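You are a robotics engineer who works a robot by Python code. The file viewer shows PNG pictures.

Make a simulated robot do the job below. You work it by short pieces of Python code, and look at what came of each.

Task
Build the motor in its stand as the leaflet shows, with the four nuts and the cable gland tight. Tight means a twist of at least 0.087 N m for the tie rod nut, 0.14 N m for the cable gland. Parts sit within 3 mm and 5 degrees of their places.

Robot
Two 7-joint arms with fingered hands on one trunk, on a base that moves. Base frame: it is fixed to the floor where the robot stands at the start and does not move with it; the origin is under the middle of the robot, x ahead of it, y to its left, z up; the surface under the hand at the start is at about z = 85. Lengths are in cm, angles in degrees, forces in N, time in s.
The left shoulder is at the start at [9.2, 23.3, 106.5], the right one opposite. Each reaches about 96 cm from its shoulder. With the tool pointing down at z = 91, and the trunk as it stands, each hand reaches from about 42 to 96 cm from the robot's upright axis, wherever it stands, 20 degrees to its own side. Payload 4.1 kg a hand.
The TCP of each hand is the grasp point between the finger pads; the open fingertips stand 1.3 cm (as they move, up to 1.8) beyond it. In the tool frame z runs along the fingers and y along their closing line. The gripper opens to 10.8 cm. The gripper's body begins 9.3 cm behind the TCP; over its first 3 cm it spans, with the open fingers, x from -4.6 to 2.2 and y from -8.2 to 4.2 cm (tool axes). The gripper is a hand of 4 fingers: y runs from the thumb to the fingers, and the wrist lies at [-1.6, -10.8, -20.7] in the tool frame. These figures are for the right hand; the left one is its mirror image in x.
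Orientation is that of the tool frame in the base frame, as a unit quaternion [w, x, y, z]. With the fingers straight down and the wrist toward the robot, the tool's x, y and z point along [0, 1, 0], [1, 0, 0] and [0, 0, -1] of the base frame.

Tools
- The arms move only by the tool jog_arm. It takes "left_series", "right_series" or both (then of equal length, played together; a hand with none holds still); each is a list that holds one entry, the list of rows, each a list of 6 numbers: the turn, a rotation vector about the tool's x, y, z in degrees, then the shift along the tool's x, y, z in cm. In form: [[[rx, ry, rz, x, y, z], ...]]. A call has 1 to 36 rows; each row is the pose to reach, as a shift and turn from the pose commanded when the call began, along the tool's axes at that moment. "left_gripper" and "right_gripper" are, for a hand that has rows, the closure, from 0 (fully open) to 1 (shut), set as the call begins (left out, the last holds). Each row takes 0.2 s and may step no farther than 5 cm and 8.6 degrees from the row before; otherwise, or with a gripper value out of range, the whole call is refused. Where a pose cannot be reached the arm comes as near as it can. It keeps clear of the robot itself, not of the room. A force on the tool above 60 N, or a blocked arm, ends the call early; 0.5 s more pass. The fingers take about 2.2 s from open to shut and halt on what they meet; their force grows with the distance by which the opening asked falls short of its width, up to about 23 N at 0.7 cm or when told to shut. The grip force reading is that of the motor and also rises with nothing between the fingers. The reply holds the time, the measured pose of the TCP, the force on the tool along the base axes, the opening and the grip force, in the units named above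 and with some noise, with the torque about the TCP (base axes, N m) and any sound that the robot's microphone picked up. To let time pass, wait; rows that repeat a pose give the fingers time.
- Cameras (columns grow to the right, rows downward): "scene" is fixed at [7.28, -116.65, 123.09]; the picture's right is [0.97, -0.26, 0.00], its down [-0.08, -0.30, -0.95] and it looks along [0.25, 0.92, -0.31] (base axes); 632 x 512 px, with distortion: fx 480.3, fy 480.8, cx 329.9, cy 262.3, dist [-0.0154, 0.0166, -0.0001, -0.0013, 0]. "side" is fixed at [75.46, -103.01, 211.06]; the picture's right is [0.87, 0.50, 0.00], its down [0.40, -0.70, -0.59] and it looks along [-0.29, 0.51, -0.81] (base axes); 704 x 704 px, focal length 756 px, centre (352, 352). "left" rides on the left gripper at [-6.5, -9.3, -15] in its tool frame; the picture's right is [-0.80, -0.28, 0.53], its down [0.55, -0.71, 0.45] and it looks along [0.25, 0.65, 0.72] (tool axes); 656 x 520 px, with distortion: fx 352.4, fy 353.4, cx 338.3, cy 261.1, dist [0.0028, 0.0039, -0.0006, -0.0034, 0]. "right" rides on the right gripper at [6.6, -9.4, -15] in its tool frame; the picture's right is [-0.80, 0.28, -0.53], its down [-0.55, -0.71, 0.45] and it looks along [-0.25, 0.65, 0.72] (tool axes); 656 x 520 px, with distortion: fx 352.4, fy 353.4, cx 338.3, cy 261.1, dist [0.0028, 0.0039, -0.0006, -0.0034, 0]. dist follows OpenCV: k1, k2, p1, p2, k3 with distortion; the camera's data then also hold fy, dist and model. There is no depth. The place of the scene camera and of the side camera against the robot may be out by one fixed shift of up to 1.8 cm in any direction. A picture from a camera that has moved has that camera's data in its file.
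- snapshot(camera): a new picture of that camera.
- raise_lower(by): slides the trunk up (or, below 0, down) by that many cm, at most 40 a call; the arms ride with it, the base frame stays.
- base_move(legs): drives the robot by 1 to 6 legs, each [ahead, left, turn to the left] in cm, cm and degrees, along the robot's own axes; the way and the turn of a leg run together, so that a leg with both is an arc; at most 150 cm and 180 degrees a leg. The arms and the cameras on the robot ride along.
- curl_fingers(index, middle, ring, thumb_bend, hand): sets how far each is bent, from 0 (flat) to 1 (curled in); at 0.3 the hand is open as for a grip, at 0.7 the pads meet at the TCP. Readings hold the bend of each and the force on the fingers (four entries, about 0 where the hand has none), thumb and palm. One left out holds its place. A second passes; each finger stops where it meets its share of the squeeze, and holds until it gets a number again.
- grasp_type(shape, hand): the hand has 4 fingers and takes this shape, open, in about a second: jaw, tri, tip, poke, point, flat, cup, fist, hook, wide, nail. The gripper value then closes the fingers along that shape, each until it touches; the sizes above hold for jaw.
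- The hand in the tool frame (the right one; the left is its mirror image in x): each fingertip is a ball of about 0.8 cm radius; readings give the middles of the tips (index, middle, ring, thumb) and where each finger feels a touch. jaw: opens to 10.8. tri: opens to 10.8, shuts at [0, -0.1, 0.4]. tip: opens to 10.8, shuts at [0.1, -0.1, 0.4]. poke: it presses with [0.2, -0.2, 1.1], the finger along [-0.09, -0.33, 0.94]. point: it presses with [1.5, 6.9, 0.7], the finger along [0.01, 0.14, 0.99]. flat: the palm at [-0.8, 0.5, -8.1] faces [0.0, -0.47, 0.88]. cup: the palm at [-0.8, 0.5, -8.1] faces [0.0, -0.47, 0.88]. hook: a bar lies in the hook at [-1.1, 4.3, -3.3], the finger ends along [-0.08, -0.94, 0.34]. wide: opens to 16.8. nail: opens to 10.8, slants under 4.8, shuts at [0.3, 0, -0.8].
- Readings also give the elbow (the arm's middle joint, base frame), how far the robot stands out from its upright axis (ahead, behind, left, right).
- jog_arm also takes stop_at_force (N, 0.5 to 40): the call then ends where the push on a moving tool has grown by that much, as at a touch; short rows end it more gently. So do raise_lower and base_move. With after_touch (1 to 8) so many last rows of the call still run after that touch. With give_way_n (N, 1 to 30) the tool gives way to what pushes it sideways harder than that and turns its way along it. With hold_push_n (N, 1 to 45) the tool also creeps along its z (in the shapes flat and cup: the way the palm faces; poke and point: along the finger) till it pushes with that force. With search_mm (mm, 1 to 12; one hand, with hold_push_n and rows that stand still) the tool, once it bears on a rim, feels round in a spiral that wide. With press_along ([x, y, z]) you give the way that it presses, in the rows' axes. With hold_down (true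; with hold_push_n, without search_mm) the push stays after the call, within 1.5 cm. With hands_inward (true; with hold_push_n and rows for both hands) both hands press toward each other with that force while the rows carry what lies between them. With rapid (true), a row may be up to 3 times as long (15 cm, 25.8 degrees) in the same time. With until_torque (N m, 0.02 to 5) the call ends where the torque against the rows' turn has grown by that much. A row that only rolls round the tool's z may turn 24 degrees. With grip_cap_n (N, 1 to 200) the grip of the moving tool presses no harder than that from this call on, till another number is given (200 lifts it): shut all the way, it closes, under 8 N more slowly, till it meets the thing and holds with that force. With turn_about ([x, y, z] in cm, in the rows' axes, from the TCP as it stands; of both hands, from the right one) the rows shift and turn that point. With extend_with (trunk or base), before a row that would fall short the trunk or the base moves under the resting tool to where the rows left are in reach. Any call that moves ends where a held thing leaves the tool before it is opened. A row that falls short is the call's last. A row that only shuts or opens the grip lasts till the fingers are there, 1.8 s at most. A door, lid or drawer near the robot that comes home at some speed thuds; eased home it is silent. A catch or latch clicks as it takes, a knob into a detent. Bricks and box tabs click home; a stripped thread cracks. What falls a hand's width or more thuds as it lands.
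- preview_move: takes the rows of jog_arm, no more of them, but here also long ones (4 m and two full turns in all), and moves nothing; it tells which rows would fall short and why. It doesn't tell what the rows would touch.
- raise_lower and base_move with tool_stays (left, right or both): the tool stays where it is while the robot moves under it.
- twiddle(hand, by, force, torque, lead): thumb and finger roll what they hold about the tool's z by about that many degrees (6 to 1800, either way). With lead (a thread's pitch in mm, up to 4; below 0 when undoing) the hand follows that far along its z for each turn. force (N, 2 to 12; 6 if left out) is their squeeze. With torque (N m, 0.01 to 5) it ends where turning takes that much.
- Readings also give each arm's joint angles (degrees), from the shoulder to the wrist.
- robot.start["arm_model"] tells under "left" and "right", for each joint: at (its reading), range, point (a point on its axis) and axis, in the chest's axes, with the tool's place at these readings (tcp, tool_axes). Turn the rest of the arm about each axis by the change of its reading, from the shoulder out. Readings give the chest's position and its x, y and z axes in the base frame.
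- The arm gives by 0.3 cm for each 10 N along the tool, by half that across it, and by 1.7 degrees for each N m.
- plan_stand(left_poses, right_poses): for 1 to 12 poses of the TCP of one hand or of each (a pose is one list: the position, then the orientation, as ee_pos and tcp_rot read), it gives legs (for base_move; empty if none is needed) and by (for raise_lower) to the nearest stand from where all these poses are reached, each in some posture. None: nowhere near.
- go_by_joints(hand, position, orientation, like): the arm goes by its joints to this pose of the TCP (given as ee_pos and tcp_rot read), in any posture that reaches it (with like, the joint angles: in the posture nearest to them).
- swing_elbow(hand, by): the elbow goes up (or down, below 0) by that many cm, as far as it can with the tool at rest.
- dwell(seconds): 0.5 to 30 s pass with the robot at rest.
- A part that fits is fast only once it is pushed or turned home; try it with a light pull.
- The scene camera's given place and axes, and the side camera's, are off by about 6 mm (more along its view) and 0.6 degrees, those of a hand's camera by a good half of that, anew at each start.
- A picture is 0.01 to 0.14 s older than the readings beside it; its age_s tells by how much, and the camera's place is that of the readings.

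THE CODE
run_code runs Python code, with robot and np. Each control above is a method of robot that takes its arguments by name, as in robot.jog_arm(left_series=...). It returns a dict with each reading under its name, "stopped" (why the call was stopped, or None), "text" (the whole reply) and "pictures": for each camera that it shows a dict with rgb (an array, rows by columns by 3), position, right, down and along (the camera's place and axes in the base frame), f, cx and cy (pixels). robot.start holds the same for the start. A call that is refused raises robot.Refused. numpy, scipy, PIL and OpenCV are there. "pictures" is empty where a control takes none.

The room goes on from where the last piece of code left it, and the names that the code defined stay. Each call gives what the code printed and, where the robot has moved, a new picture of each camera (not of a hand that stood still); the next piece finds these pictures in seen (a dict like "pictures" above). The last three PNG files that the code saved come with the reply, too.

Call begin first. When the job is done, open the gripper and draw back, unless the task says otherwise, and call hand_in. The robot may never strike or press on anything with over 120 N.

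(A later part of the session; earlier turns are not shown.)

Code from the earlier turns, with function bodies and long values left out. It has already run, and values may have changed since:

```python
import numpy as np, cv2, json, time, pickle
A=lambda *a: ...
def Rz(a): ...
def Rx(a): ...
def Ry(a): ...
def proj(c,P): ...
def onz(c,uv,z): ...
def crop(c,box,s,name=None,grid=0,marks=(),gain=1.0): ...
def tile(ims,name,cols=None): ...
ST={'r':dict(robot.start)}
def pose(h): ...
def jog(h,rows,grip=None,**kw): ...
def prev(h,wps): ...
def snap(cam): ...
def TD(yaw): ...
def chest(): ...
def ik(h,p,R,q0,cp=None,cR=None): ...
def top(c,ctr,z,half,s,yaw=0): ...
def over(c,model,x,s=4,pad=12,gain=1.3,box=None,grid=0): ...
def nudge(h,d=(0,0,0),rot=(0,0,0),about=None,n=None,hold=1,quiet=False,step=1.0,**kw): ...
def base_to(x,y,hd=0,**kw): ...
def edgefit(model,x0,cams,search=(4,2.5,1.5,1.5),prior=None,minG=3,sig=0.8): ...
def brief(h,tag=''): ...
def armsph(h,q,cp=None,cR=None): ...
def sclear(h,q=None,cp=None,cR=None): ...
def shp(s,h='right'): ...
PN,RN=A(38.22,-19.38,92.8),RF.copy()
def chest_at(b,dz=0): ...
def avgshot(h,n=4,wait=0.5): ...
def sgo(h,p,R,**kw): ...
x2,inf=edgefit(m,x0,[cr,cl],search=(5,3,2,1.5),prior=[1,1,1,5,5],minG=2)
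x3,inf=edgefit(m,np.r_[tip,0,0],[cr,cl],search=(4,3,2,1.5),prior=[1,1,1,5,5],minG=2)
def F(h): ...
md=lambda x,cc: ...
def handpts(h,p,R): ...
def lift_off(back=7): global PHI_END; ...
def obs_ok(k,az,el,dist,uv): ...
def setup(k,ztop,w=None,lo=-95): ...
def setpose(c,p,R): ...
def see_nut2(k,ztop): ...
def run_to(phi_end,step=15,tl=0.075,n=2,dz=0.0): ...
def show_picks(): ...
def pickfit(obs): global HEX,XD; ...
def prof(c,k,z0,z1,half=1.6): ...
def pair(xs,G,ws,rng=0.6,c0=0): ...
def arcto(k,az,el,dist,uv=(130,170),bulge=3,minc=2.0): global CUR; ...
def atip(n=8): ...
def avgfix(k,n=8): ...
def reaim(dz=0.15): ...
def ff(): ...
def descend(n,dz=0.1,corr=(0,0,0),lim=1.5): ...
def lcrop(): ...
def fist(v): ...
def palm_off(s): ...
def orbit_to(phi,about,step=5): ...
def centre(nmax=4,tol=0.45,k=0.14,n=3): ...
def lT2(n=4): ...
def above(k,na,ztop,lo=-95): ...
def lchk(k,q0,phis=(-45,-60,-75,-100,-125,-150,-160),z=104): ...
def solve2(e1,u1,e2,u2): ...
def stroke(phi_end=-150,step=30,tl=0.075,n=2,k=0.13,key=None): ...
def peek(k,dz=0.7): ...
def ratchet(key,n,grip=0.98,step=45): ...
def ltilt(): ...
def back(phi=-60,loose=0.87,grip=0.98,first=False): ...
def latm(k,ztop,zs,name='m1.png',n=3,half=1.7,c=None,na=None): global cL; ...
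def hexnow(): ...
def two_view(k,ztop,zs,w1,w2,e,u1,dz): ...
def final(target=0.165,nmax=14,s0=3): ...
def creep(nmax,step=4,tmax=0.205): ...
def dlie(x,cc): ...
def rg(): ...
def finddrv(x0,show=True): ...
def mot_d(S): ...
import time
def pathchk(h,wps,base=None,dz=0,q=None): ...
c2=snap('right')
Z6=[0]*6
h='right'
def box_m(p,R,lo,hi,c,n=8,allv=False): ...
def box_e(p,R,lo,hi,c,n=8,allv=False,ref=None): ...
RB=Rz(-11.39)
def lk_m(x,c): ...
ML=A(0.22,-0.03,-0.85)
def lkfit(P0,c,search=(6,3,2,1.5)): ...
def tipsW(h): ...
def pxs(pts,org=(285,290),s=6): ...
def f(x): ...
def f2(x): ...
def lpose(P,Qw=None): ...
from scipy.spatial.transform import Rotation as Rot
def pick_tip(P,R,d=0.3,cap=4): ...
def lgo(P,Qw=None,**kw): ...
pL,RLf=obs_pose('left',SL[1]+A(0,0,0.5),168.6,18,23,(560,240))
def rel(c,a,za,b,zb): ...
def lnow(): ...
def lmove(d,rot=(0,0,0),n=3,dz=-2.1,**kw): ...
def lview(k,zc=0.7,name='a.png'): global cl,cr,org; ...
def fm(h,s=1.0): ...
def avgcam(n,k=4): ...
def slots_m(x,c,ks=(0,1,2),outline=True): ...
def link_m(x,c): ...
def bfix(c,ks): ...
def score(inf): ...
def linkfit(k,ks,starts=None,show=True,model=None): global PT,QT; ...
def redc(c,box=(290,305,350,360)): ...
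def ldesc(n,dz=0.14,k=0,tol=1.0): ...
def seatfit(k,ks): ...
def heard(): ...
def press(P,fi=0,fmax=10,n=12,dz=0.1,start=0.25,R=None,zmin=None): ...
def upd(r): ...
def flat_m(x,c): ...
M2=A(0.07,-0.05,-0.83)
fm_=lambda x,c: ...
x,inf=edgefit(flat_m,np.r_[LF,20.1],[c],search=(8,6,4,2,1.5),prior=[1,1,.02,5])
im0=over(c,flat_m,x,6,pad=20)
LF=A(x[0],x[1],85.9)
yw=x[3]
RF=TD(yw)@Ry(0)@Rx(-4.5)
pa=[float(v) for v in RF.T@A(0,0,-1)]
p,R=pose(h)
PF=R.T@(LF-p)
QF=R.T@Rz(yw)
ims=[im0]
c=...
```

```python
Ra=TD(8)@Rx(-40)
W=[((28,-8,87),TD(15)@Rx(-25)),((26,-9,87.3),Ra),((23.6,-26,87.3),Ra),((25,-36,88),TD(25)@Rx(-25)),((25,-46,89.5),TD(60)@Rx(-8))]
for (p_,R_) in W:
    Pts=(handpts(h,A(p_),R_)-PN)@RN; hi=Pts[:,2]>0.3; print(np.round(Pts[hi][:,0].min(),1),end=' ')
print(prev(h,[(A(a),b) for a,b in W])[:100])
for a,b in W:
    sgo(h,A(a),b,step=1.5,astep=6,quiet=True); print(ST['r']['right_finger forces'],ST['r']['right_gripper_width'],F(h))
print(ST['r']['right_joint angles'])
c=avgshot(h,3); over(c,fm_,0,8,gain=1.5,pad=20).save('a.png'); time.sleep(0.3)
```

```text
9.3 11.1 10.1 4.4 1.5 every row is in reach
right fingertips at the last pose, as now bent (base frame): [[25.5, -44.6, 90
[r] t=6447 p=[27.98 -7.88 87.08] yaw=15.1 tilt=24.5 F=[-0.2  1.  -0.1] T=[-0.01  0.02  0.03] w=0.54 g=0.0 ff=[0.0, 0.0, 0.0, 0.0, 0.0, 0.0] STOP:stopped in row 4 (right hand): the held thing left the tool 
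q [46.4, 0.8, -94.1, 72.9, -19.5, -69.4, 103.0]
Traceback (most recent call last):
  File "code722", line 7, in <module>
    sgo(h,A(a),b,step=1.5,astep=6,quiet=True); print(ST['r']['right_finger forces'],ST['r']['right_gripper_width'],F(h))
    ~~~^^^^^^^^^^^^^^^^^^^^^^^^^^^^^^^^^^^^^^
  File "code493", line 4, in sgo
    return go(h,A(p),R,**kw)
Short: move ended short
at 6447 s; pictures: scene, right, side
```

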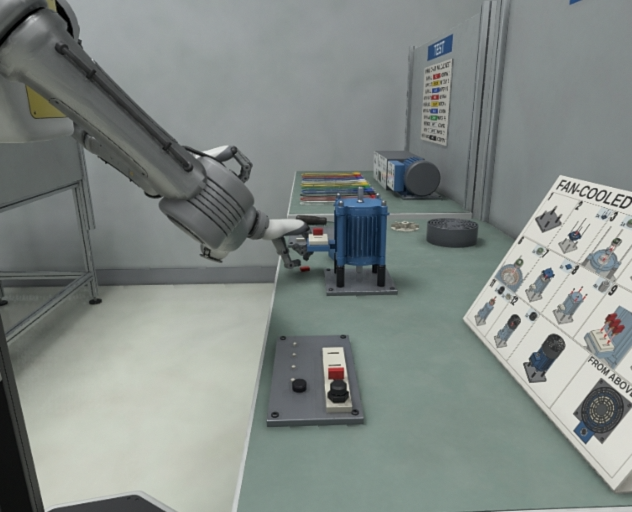

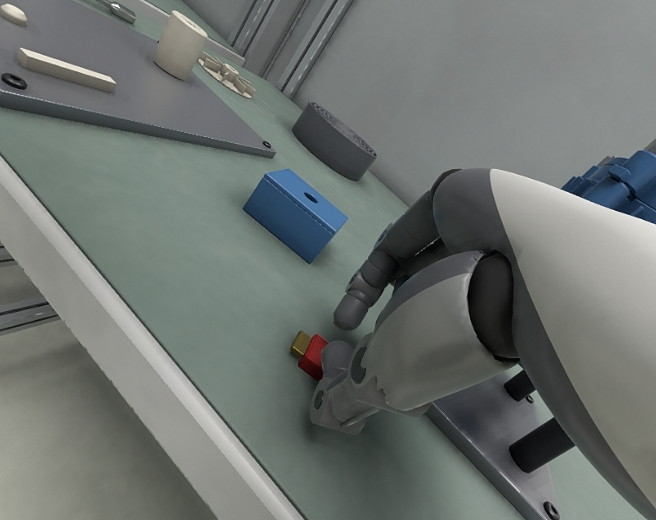

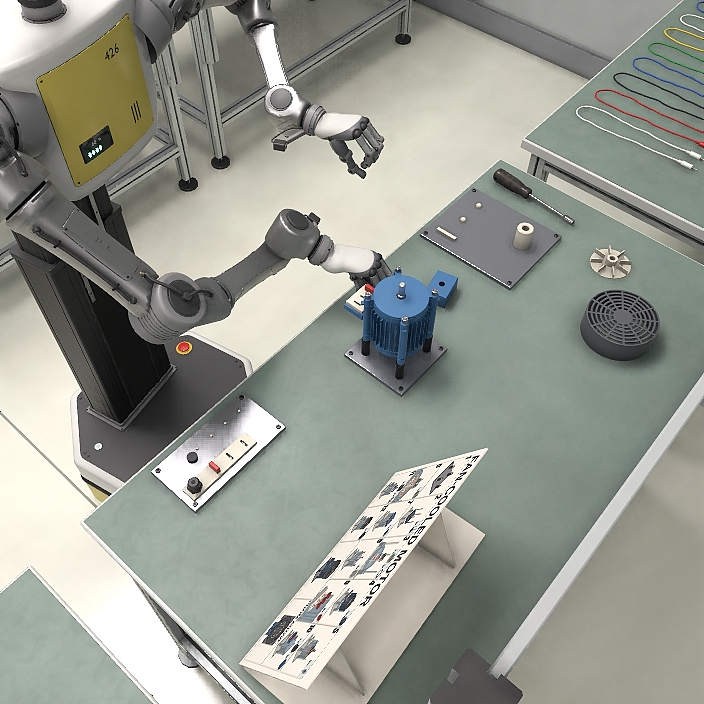

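```python
jog(h,[Z6]*2,grip=0.69)
sgo(h,(27,-3,94),TD(25)@Rx(-10),step=1.5,astep=6,quiet=True)
sgo('left',(15,16,112),RLf,step=3,quiet=True)
base_to(-27.5,-3,0,tool_stays='right')
r=upd(robot.swing_elbow(hand='right',by=-8)); print(r['right_joint angles'],r['right_elbow'])
BV=[]; BAR=A(33,17,86.5)
for p_,R_ in (((33,10,93),TD(45)),((37,14,91),TD(78.6))):
    sgo(h,A(p_),R_,step=2,astep=6,quiet=True); BV.append(avgshot(h,3))
print(ST['r']['right_joint angles'])
ims=[]
for c in BV:
    u=proj(c,BAR); ims.append(crop(c,(u[0]-80,u[1]-70,u[0]+80,u[1]+70),5,grid=20))
tile(ims,'a.png'); time.sleep(0.3)
```

```text
base [-27.53, -2.94, 0.2] None 
[32.1, 30.1, -68.0, 113.7, 0.1, -67.8, 61.6] [1.76, -41.57, 108.67]
[66.2, 10.1, -78.3, 65.1, 77.8, -40.2, -15.0]
at 6464 s; pictures: scene, right, left, side, a.png
```

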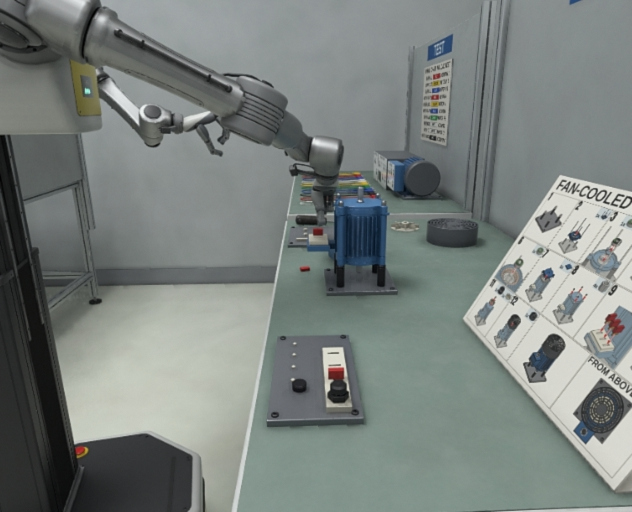

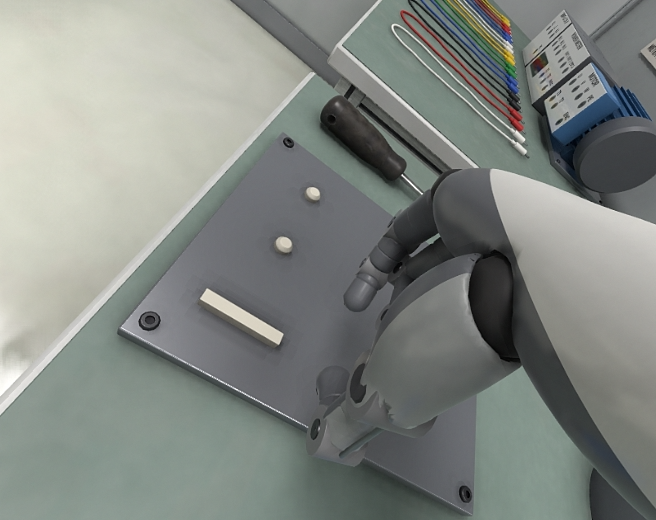

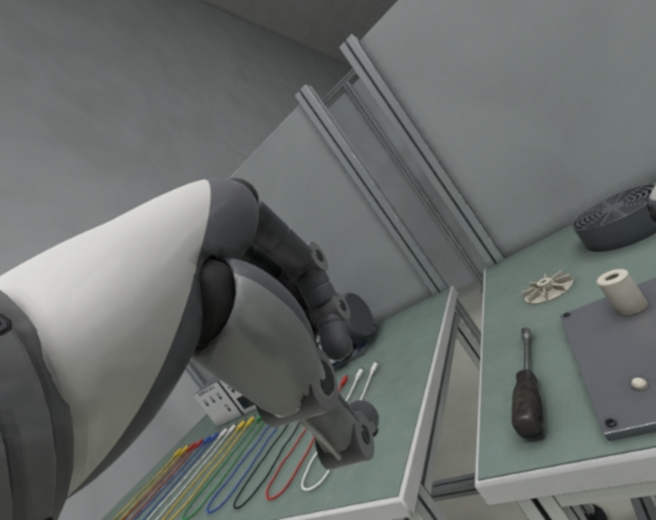

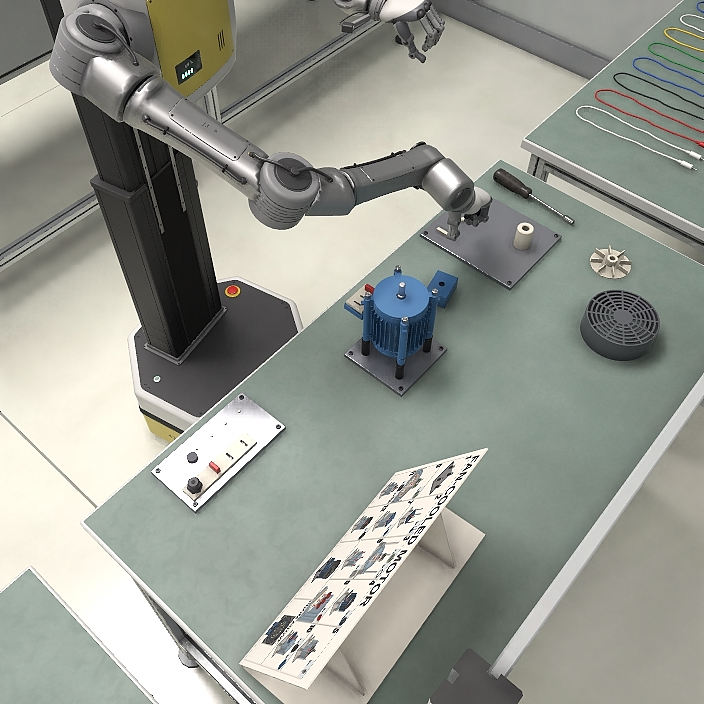

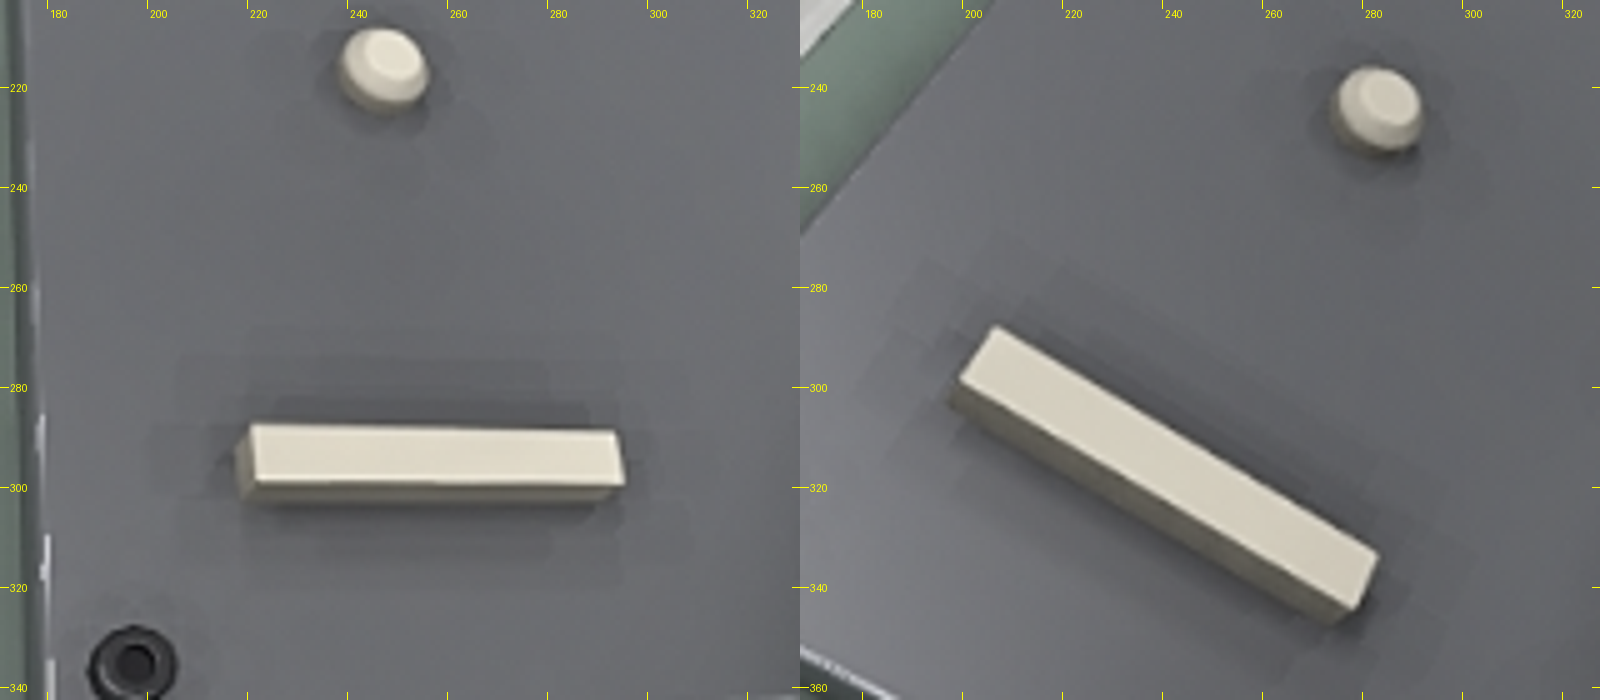

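```python
a=onz(BV[1],(203,293),86.7); b=onz(BV[1],(281,339),86.7); print(a,b)
x0=np.r_[(a+b)/2,2.5,0.4,0.6]
bar_m=lambda x,c:box_e(A(x[:3]),RB,(-x[3],-x[4],-x[5]),(x[3],x[4],0),c,allv=True,ref=(x0[:3],RB,(-2.5,-.4,-.6),(2.5,.4,0)))
x,inf=edgefit(bar_m,x0,BV,search=(5,3,2,1.5)); print(x.round(2),inf)
xb,inf=edgefit(lambda y,c:bar_m(np.r_[y,x[3:]],c),x[:3],BV[1:],search=(3,2,1.5),prior=[1,1,.05]); print(xb.round(2),inf); BAR=xb
ims=[over(BV[1],bar_m,np.r_[xb,x[3:]],6)]
sgo(h,(28.3,-6,90),TD(20),step=2,astep=6,quiet=True)
c=avgshot(h,3); a_=c['rgb'].astype(float); m=(a_[...,0]>1.8*a_[...,1])&(a_[...,0]>60); m[:250]=0; m[:,420:]=0; Y,X=np.nonzero(m); LF=onz(c,(X.mean(),Y.mean()),85.7); LF[2]=85.9; print(LF)
ims.append(top(c,LF,85.9,2.5,100)); tile(ims,'a.png'); time.sleep(0.3)
```

```text
[30.57 15.84 86.7 ] [35.68 14.82 86.7 ]
[33.15 15.41 86.53  2.62  0.39  0.02] used 128/128 med 0.17px in 0.84
[33.15 15.41 86.54] used 56/56 med 0.10px in 1.00
[27.89 -7.52 85.9 ]
at 6467 s; pictures: scene, right, side, a.png
```

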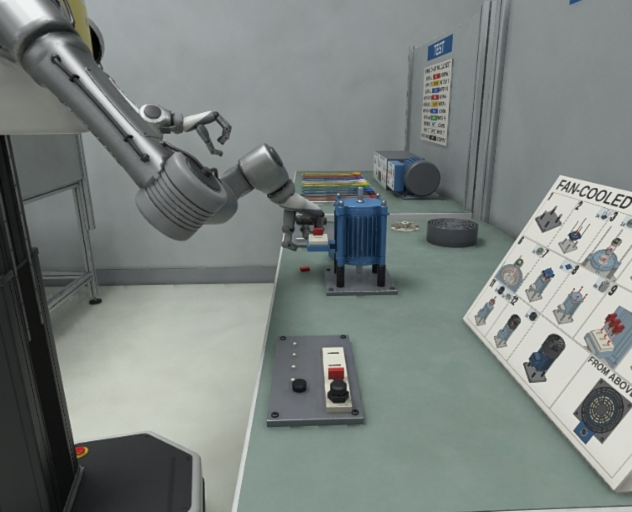

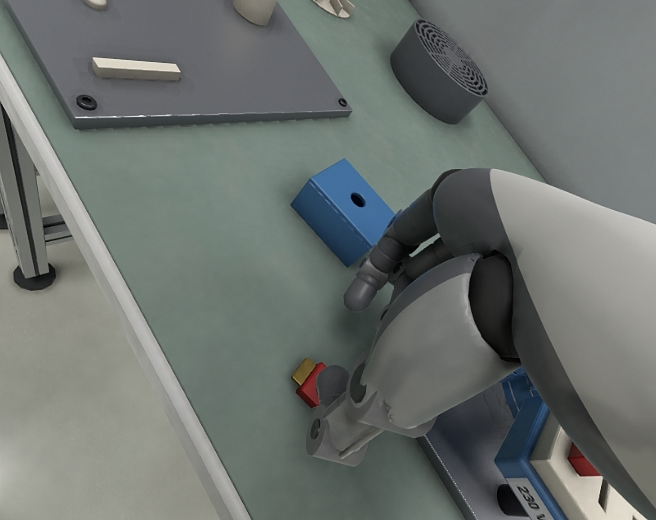

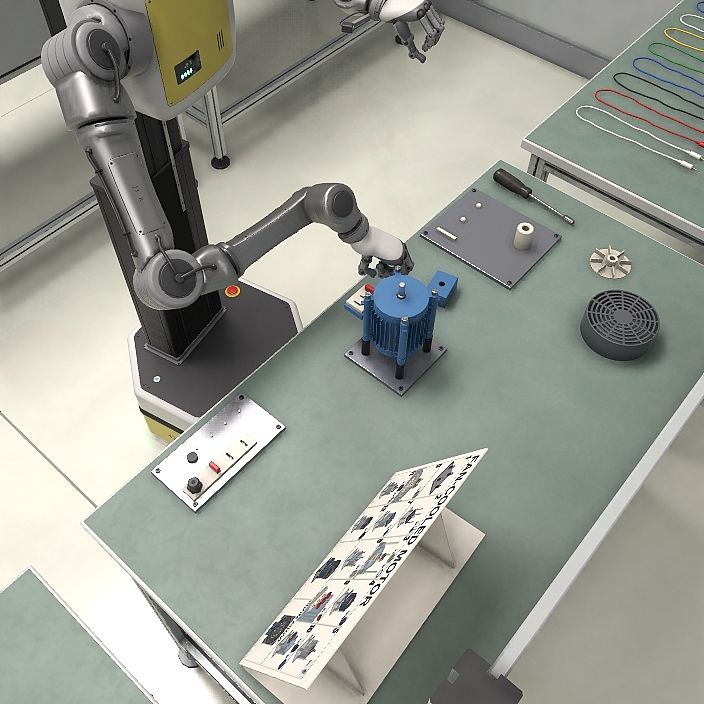

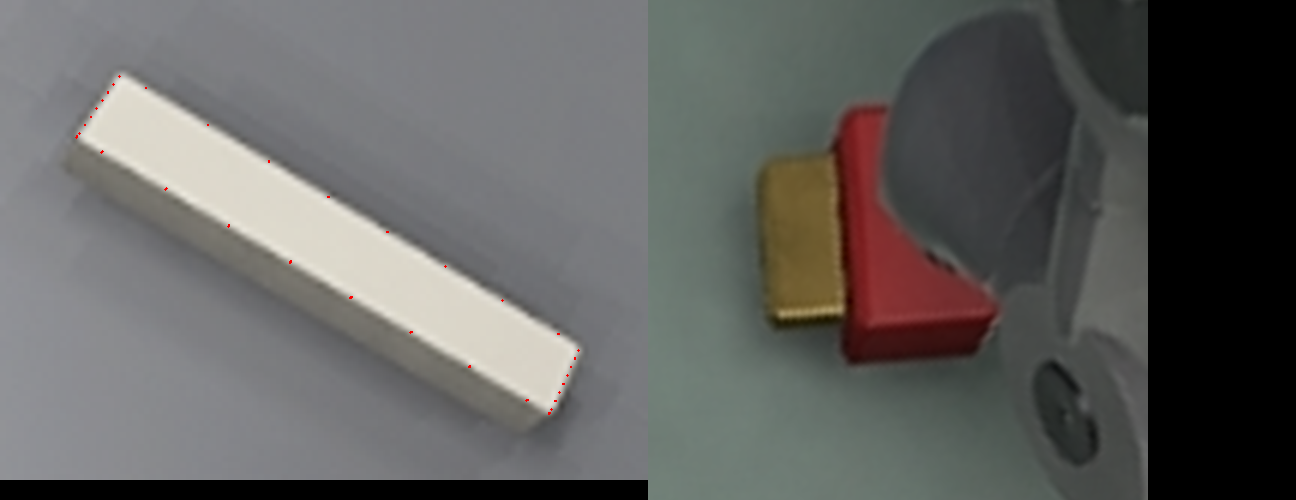

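```python
LF=A(28.2,-7.75,85.9); yw=4
sgo(h,LF+A(0,0,1.9)-TD(yw)@M2,TD(yw),step=0.8,astep=6,quiet=True)
def flat_fit(LF,yw,c):
    m=lambda x,c:box_e(A(x[:3]),Rz(x[3]),(-1.1,-.65,-.8),(1.1,.65,0),c,ref=(LF,Rz(yw),(-1.1,-.65,-.8),(1.1,.65,0)))
    return max((edgefit(m,np.r_[LF+A(dx,dy,0),yw],[c],search=(5,3,2,1.5),prior=[1,1,.02,5]) for dx in (-.2,0,.2) for dy in (-.2,0,.2)),key=lambda b:score(b[1])),m
c=avgshot(h,3); (x,inf),m=flat_fit(LF,yw,c); print(x,inf); ims=[over(c,m,x,6,pad=20)]
assert score(inf)>0.5
LF=A(x[0],x[1],85.9); yw=x[3]; RF=TD(yw)@Rx(-2.3)
sgo(h,LF+A(0,0,0.5)-RF@M2,RF,step=0.4,stop_at_force=4,ok=True,quiet=True)
pa=[float(v) for v in RF.T@A(0,0,-1)]
jog(h,[Z6]*10,hold_push_n=5,press_along=pa); print((tipsW(h)[[0,3]]-LF)@Rz(yw),ST['r']['right_finger forces'])
jog(h,[Z6]*9,grip=1.0,grip_cap_n=3.5,hold_push_n=7,press_along=pa); brief(h); print((tipsW(h)[[0,3]]-LF)@Rz(yw),ST['r'].get('right_touch'))
T=A(ST['r']['right_fingertips']); Mg=(T[0]+T[3])/2; dl=T[0]-T[3]; p,R=pose(h); dz_=(p+R@Mg)[2]-85.9
RT=TD(78.61)@Rx(-2.3)
def rows_to(p,R,wps,step=3.5,astep=7.5):
    rows=[]; pc,Rc=p,R
    for (pn,Rn,st) in wps:
        rv_=Rot.from_matrix(Rn@Rc.T).as_rotvec(); n=max(1,int(np.ceil(max(np.linalg.norm(pn-pc)/st,np.degrees(np.linalg.norm(rv_))/astep))))
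        for k in range(1,n+1):
            pk=pc+(pn-pc)*k/n; Rk=Rot.from_rotvec(rv_*k/n).as_matrix()@Rc
            rows.append(list(np.degrees(Rot.from_matrix(R.T@Rk).as_rotvec()))+list(R.T@(pk-p)))
        pc,Rc=pn,Rn
    return rows
tgt=A(BAR[0],BAR[1],86.58+0.8+dz_)-RT@Mg
rows=rows_to(p,R,[(p+A(0,0,0.6),R,0.3),(p+A(0,2,2.4),R,1.0),(tgt+A(-0.8,-3,1.0),RT,2.2),(tgt+A(0,0,0.7),RT,1.0)]); print(len(rows))
r=jog(h,rows+[rows[-1]]); brief(h); c=snap(h); ims.append(crop(c,(280,290,380,390),6,gain=1.4))
if not r['stopped']:
    T=tipsW(h); mid=(T[0]+T[3])/2; e=(mid-BAR)@RB; print(e)
    nudge(h,RB@A(0,-e[1],86.58+0.8+dz_-0.05-mid[2]),n=3); c=snap(h); ims.append(crop(c,(280,290,380,390),6,gain=1.4))
tile(ims,'a.png'); time.sleep(0.3)
```

```text
[28.33 -7.71 85.9   4.32] used 37/48 med 0.32px in 0.78
[[ 2.37  0.1  -0.01]
 [-2.55 -0.23 -0.04]] [0.2, 0.0, 0.0, 0.0, 5.1, 0.0]
[r] t=6475 p=[28.49 -7.87 85.1 ] yaw=4.6 tilt=2.4 F=[ 2.  -2.4  7.9] T=[ 0.04 -0.02 -0.02] w=1.88 g=3.1 ff=[8.2, 0.0, 0.0, 0.0, 5.0, 0.0]  
[[ 1.69  0.04 -0.03]
 [-1.67 -0.05  0.07]] [[0.48, 1.24, -0.23], None, None, [0.31, -1.29, -0.41]]
19
[r] t=6479 p=[33.25 15.58 86.85] yaw=78.5 tilt=1.9 F=[-0.4 -1.7  1. ] T=[-0.02  0.03  0.02] w=1.7 g=3.9 ff=[3.3, 0.0, 0.1, 0.0, 3.7, 0.1]  
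[-0.04 -0.02  1.1 ]
[r] t=6480 p=[33.33 15.59 86.66] yaw=78.4 tilt=2.0 F=[-1.7 -0.8  4.2] T=[ 0.   -0.01  0.02] w=1.78 g=3.5 ff=[3.8, 0.0, 0.0, 0.1, 5.0, 0.1]
at 6480 s; pictures: scene, right, side, a.png
```

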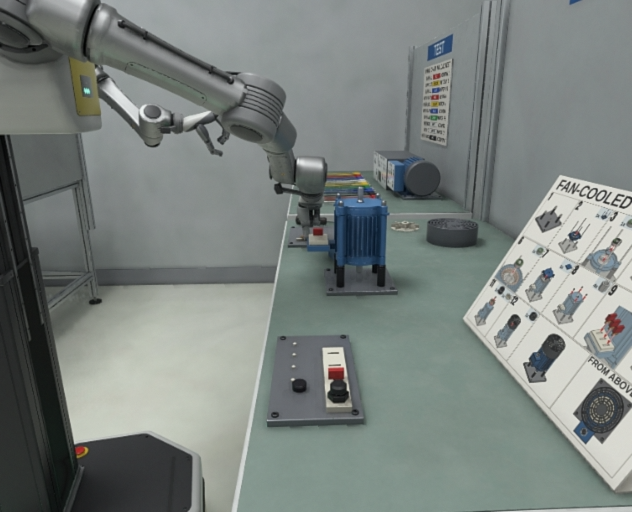

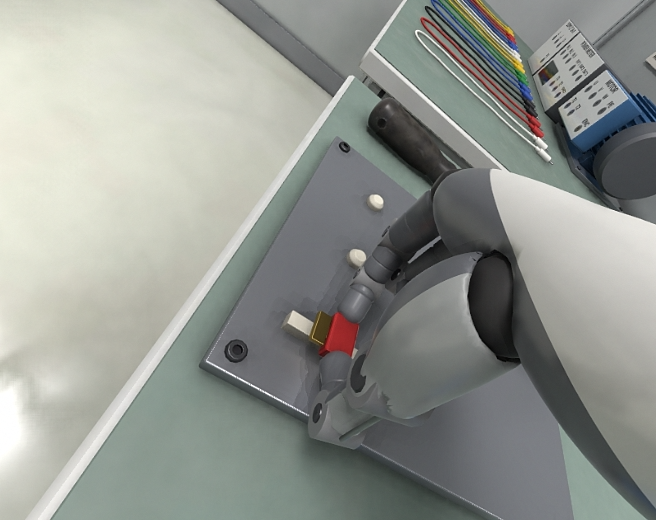

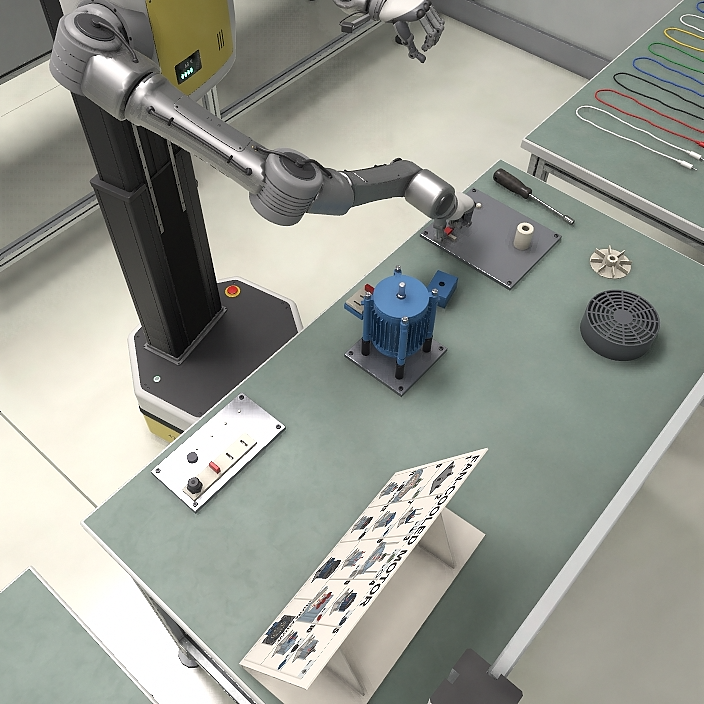

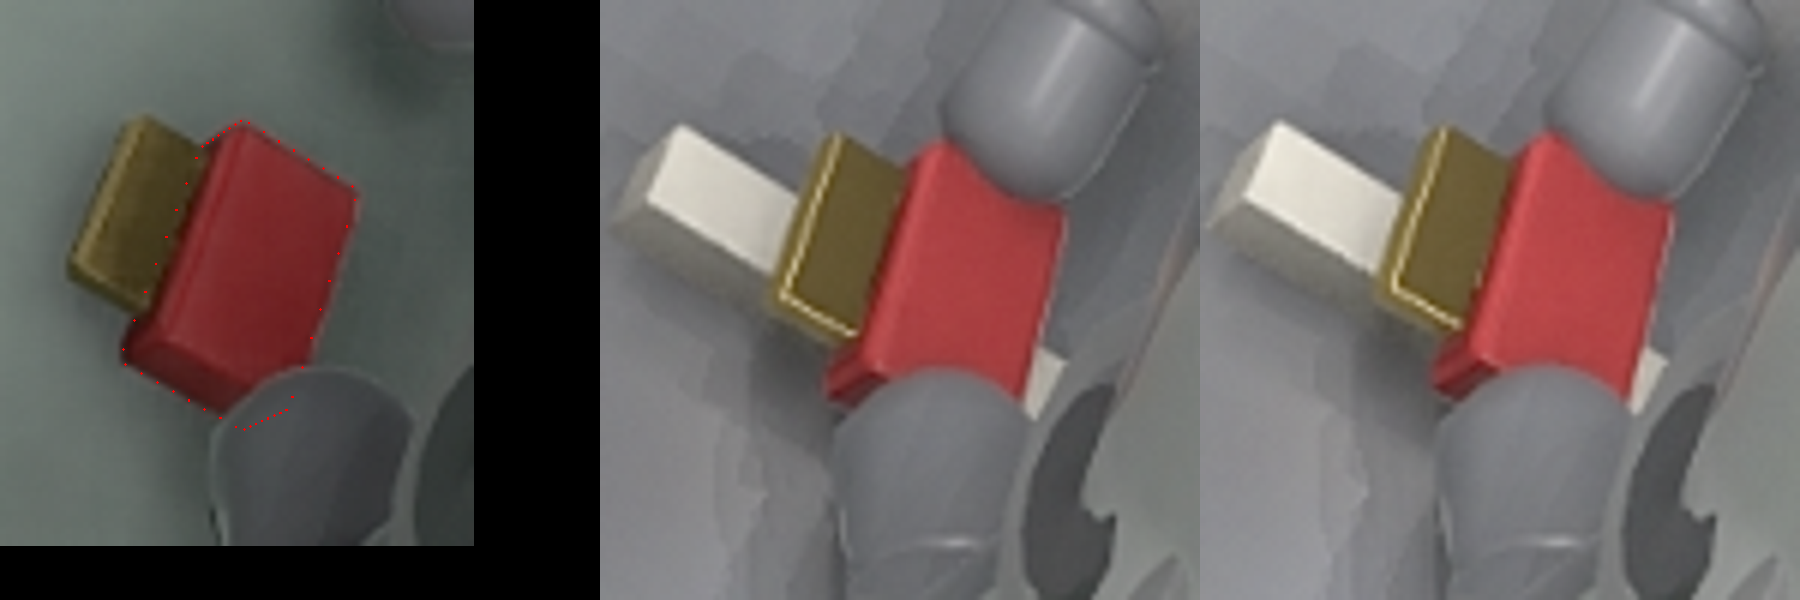

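```python
jog(h,[Z6]*5,grip=0.7); nudge(h,(0,0,4),step=0.8,quiet=True)
shp('tip'); jog(h,[Z6]*5,grip=0.7); T=A(ST['r']['right_fingertips']); print(T[[0,3]])
RG=TD(78.61)@Ry(38)@Rx(-2.5); LF=A(BAR[0],BAR[1],87.4); MT2=A(-0.02,-0.05,0.37)
print(prev(h,[(LF+A(0,0,3)-RG@MT2,RG),(LF+A(0,0,-.4)-RG@MT2,RG)])[:200])
c=avgshot(h,3); (x,inf),m=flat_fit(LF,78.6,c); print(x,inf); ims=[over(c,m,x,6,pad=20)]
sgo(h,LF+A(0,0,2.5)-RG@MT2,RG,step=1,astep=5); print(ST['r']['right_joint angles'],sclear(h)['bench'],mot_d(armsph(h,A(ST['r']['right_joint angles']),*chest())))
c2=avgshot(h,3); (x2,inf),m=flat_fit(A(x[0],x[1],87.4),x[3],c2); print(x2,inf); ims.append(over(c2,m,x2,6,pad=20))
x3,inf=edgefit(m,x2,[c,c2],search=(3,2,1.5)); print(x3,inf); tile(ims,'a.png'); time.sleep(0.3)
```

```text
[[-0.01  2.37  0.46]
 [-0.08 -2.4   0.3 ]]
right hand would fall short: row 2, 3 (row 2: the arm is stretched; short by 0.0 cm and 11.0 degrees; the last pose is in reach with the trunk moved by -15.0 cm; with extend_with the robot looks for a
[33.26 15.45 87.4  78.16] used 33/48 med 0.09px in 0.88
right hand would fall short: row 2 (row 2: the arm is stretched; short by 0.1 cm and 11.0 degrees; the last pose is in reach with the trunk moved by -10.0 cm; with extend_with the robot looks for a place from which the rows are in reach)
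right fingertips at the last pose, as now bent (base frame): [
Traceback (most recent call last):
  File "code726", line 6, in <module>
    sgo(h,LF+A(0,0,2.5)-RG@MT2,RG,step=1,astep=5); print(ST['r']['right_joint angles'],sclear(h)['bench'],mot_d(armsph(h,A(ST['r']['right_joint angles']),*chest())))
    ~~~^^^^^^^^^^^^^^^^^^^^^^^^^^^^^^^^^^^^^^^^^^
  File "code493", line 3, in sgo
    if 'every row is in reach' not in t: print(t[:300]); raise Short('preview')
                                                         ^^^^^^^^^^^^^^^^^^^^^^
Short: preview
at 6488 s; pictures: scene, right, side
```

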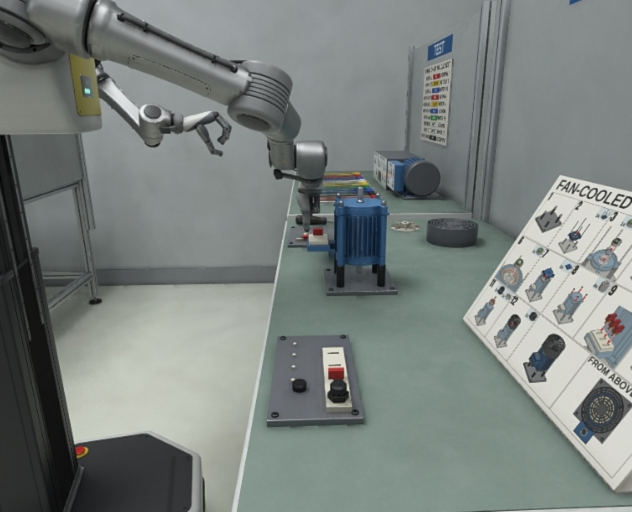

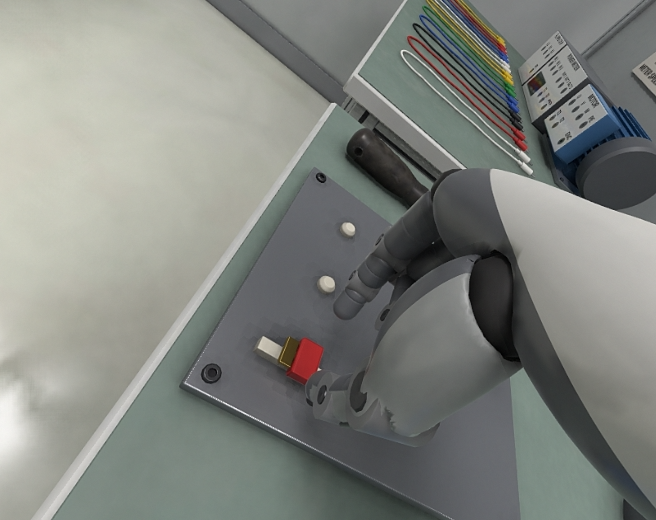

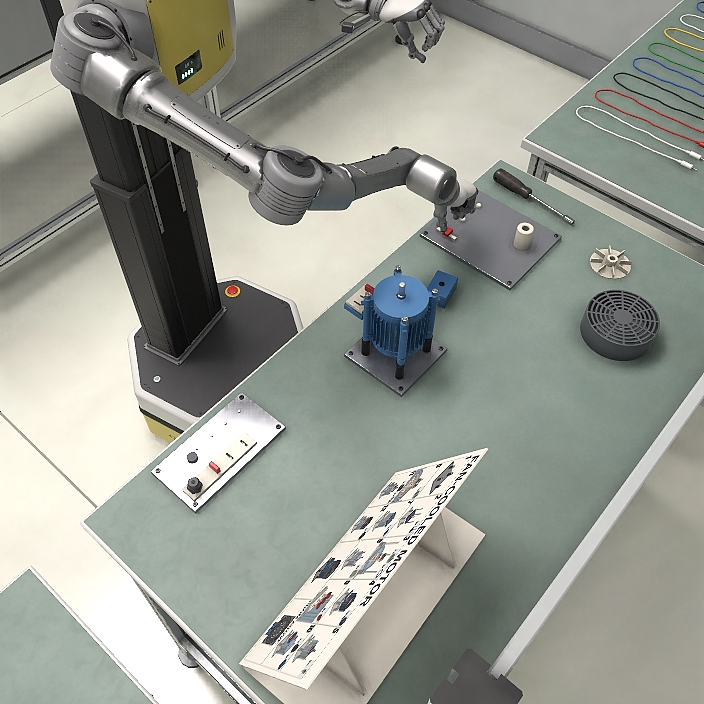

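```python
LF=A(33.26,15.45,87.4); q0=A(ST['r']['right_joint angles']); print(pose('left')[0])
for b in [(-15,5,0),(-15,15,0),(-10,20,0),(-18,22,0)]:
    cp,cR=chest_at(b,0); q=q0
    for R in (TD(78.6),TD(78.6)@Ry(20),RG): q,e=ik(h,LF,R,q,cp,cR)
    print(b,q.round(),round(e,1),mot_d(armsph(h,q,cp,cR)),sclear(h,q,cp,cR)['bench'])
```

```text
[ 14.62  42.18 112.1 ]
(-15, 5, 0) [ 60.  20. -82.  73. 122. -46. -30.] 0 2.8 9.6
(-15, 15, 0) [ 59.  32. -84.  79. 128. -47. -37.] 0 4.1 9.6
(-10, 20, 0) [ 57.  41. -88.  93. 128. -41. -37.] 0 4.9 9.6
(-18, 22, 0) [ 58.  36. -82.  73. 133. -55. -46.] 0 5.6 9.6
at 6488 s; pictures: none, as the robot has not moved
```

```python
pl_,Rl_=pose('left'); sgo('left',pl_+A(0,-6,10),Rl_,step=3,quiet=True)
base_to(-15,18,0,tool_stays='right')
r=upd(robot.swing_elbow(hand='right',by=8)); print(r['right_joint angles'],r['right_elbow'])
def md(h='right'): return mot_d(armsph(h,A(ST['r'][h+'_joint angles']),*chest()))
sgo(h,LF+A(0,0,2.8)-RG@MT2,TD(78.6)@Ry(20),step=1,astep=5); print(md())
sgo(h,LF+A(0,0,2.5)-RG@MT2,RG,step=1,astep=5); print(ST['r']['right_joint angles'],sclear(h)['bench'],md())
c2=avgshot(h,3); (x2,inf),m=flat_fit(A(x[0],x[1],87.4),x[3],c2); print(x2,inf); ims.append(over(c2,m,x2,6,pad=20))
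x3,inf=edgefit(m,x2,[c,c2],search=(3,2,1.5)); print(x3,inf); tile(ims,'a.png'); time.sleep(0.3)
```

```text
left hand would fall short: row 1 (row 1: joint 1, 4 at its end (1 is at the shoulder); short by 0.8 cm and 0.0 degrees; another posture of the arm reaches the last pose; with extend_with the robot looks for a place from which the rows are in reach)
left fingertips at the last pose, as now bent (bas
Traceback (most recent call last):
  File "code728", line 1, in <module>
    pl_,Rl_=pose('left'); sgo('left',pl_+A(0,-6,10),Rl_,step=3,quiet=True)
                          ~~~^^^^^^^^^^^^^^^^^^^^^^^^^^^^^^^^^^^^^^^^^^^^^
  File "code493", line 3, in sgo
    if 'every row is in reach' not in t: print(t[:300]); raise Short('preview')
                                                         ^^^^^^^^^^^^^^^^^^^^^^
Short: preview
at 6488 s; pictures: scene, side
```

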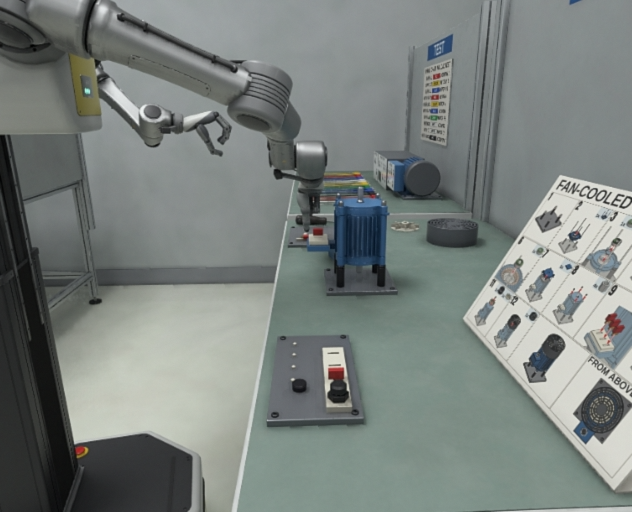

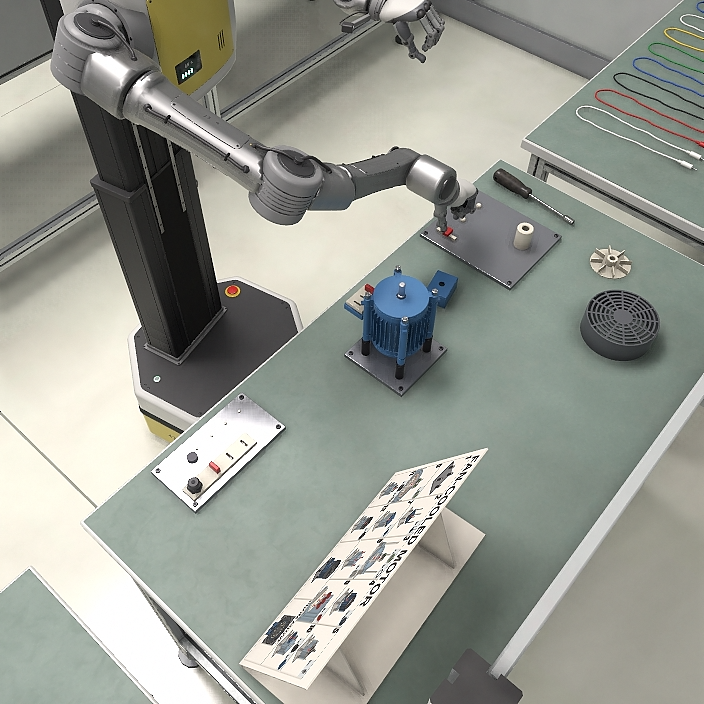

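```python
sgo('left',pl_+A(7,-6,6),Rl_,step=3,quiet=True)
base_to(-15,18,0,tool_stays='right')
r=upd(robot.swing_elbow(hand='right',by=8)); print(r['right_joint angles'],r['right_elbow'])
def md(h='right'): return mot_d(armsph(h,A(ST['r'][h+'_joint angles']),*chest()))
sgo(h,LF+A(0,0,2.8)-RG@MT2,TD(78.6)@Ry(20),step=1,astep=5); print(md())
sgo(h,LF+A(0,0,2.5)-RG@MT2,RG,step=1,astep=5); print(ST['r']['right_joint angles'],sclear(h)['bench'],md())
c2=avgshot(h,3); (x2,inf),m=flat_fit(A(x[0],x[1],87.4),x[3],c2); print(x2,inf); ims.append(over(c2,m,x2,6,pad=20))
x3,inf=edgefit(m,x2,[c,c2],search=(3,2,1.5)); print(x3,inf); tile(ims,'a.png'); time.sleep(0.3)
```

```text
base [-15.16, 17.76, 0.0] None 
[71.1, 44.5, -114.7, 111.3, 17.1, -15.9, 53.2] [26.93, -23.99, 130.36]
[r] t=6498 p=[33.62 15.42 90.49] yaw=78.6 tilt=19.9 F=[ 0.1 -0.3  0. ] T=[ 0.   -0.03  0.01] w=3.22 g=0.1 ff=[0.0, 0.1, 0.1, 0.0, 0.1, 0.0]  
8.0
[r] t=6499 p=[33.43 15.39 90.17] yaw=77.2 tilt=38.0 F=[-0.1  0.3 -0.4] T=[0.01 0.01 0.04] w=3.22 g=0.0 ff=[0.0, 0.0, 0.1, 0.0, 0.0, 0.0]  
[82.1, 29.1, -139.0, 81.7, 29.0, 41.0, 78.4] 12.7 3.9
[33.28 15.53 87.4  82.51] used 41/48 med 0.39px in 0.63
[33.32 15.37 87.57 83.44] used 77/96 med 0.34px in 0.65
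at 6499 s; pictures: scene, right, left, side, a.png
```

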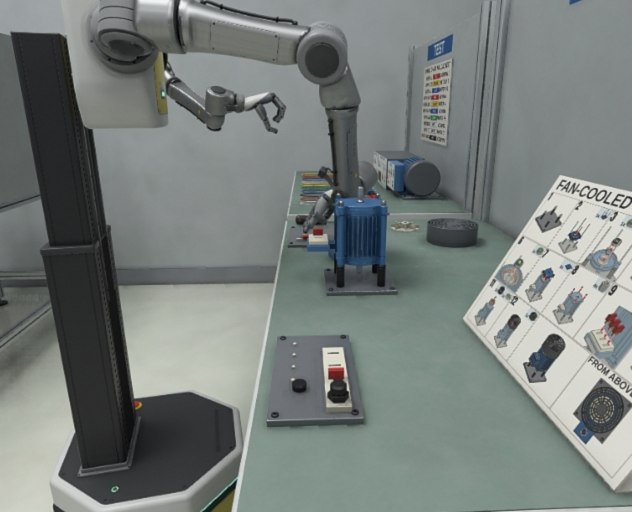

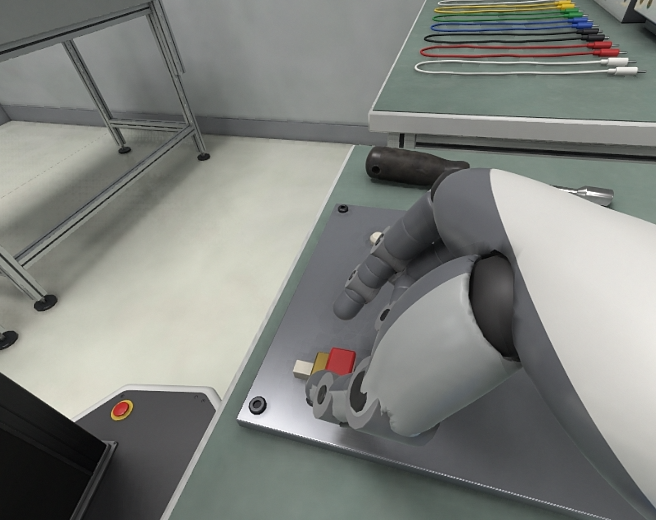

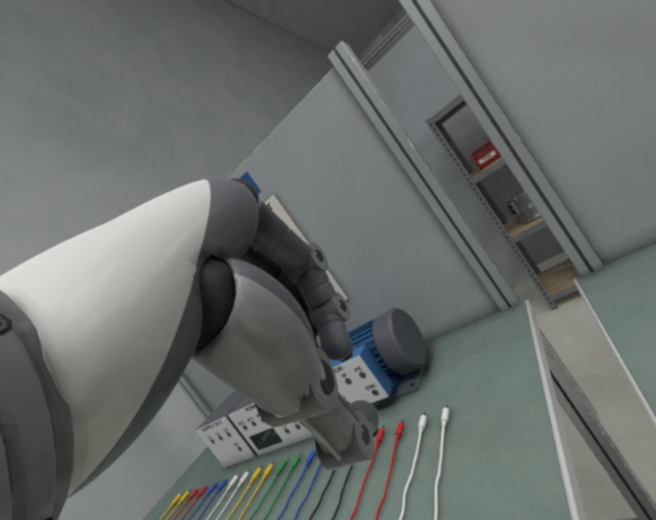

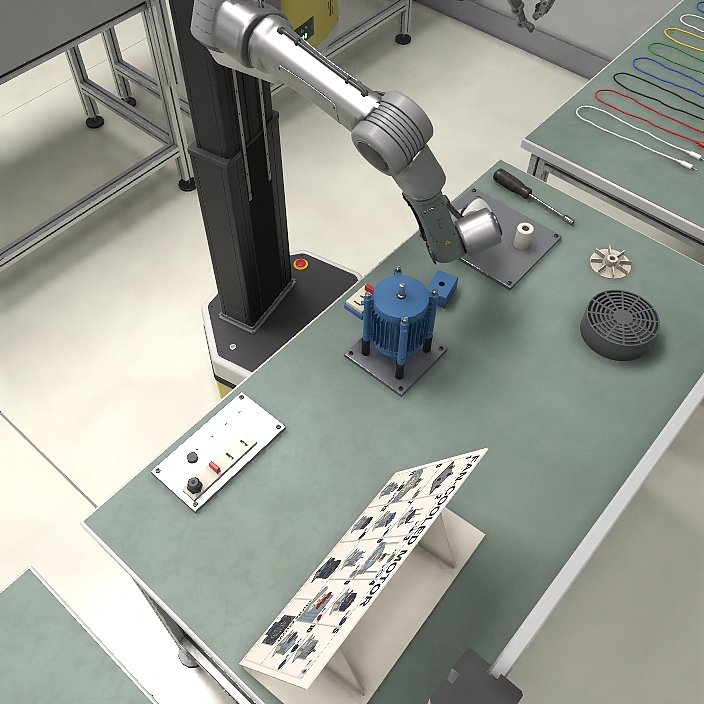

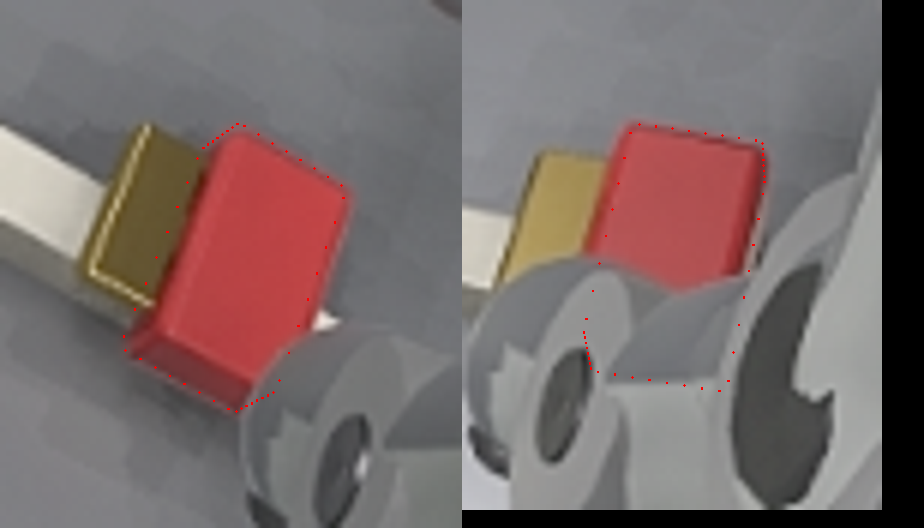

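```python
LF=A(33.28,15.43,87.5); Qf=Rz(80.5)
RG2=TD(80)@Ry(38)@Rx(-2.5)
sgo(h,LF+A(0,0,1.0)-RG2@MT2,RG2,step=0.5,stop_at_force=4,quiet=True)
T=tipsW(h); nudge(h,LF+A(0,0,-0.4)-(T[0]+T[3])/2,step=0.35,stop_at_force=4); print((tipsW(h)[[0,3]]-LF)@Qf,md())
jog(h,[Z6]*8,grip=1.0,grip_cap_n=4); brief(h); print((tipsW(h)[[0,3]]-LF)@Qf,ST['r'].get('right_touch'))
p,R=pose(h); PF=R.T@(LF-p); QF=R.T@Qf; ims=[]
for k in range(2):
    nudge(h,(0,0,0.7),step=0.25); c=avgshot(h,2,wait=0.5 if k<1 else 3); ims.append(over(c,fm_,0,7,gain=1.5,pad=20)); print(ST['r'].get('right_touch'))
tile(ims,'a.png'); time.sleep(0.3)
```

```text
[r] t=6502 p=[33.59 15.51 87.62] yaw=78.3 tilt=38.1 F=[-0.3  0.9  0.6] T=[0.01 0.04 0.  ] w=3.12 g=0.0 ff=[0.0, 0.1, 0.0, 0.1, 0.6, 0.0] STOP:stopped in row 5 (right hand): the force on the tool changed by as much as was asked 
[[ 2.52 -0.11 -0.16]
 [-2.34 -0.17 -0.34]] 1.7
[r] t=6505 p=[33.59 15.5  87.61] yaw=78.2 tilt=38.2 F=[-0.2 -0.4  0.9] T=[-0.01  0.06 -0.02] w=1.35 g=4.1 ff=[4.4, 0.0, 0.0, 0.0, 4.3, 0.0]  
[[ 1.57  0.02 -0.14]
 [-1.84 -0.15 -0.27]] [[0.05, 0.9, 0.4], None, None, [-0.06, -1.35, 0.46]]
[r] t=6506 p=[33.48 15.47 88.25] yaw=78.4 tilt=38.0 F=[-0.1 -0.3  0.4] T=[0.   0.03 0.02] w=1.35 g=3.9 ff=[4.2, 0.0, 0.0, 0.0, 4.2, 0.0]  
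[[0.12, 0.96, 0.45], None, None, [-0.12, -1.35, 0.48]]
[r] t=6508 p=[33.55 15.4  88.94] yaw=78.4 tilt=38.1 F=[-0.2  0.4 -0.1] T=[ 0.01 -0.02  0.02] w=1.5 g=4.4 ff=[4.9, 0.0, 0.0, 0.0, 4.8, 0.0]  
[[0.07, 0.88, 0.52], None, None, [-0.16, -1.32, 0.47]]
at 6510 s; pictures: scene, right, side, a.png
```

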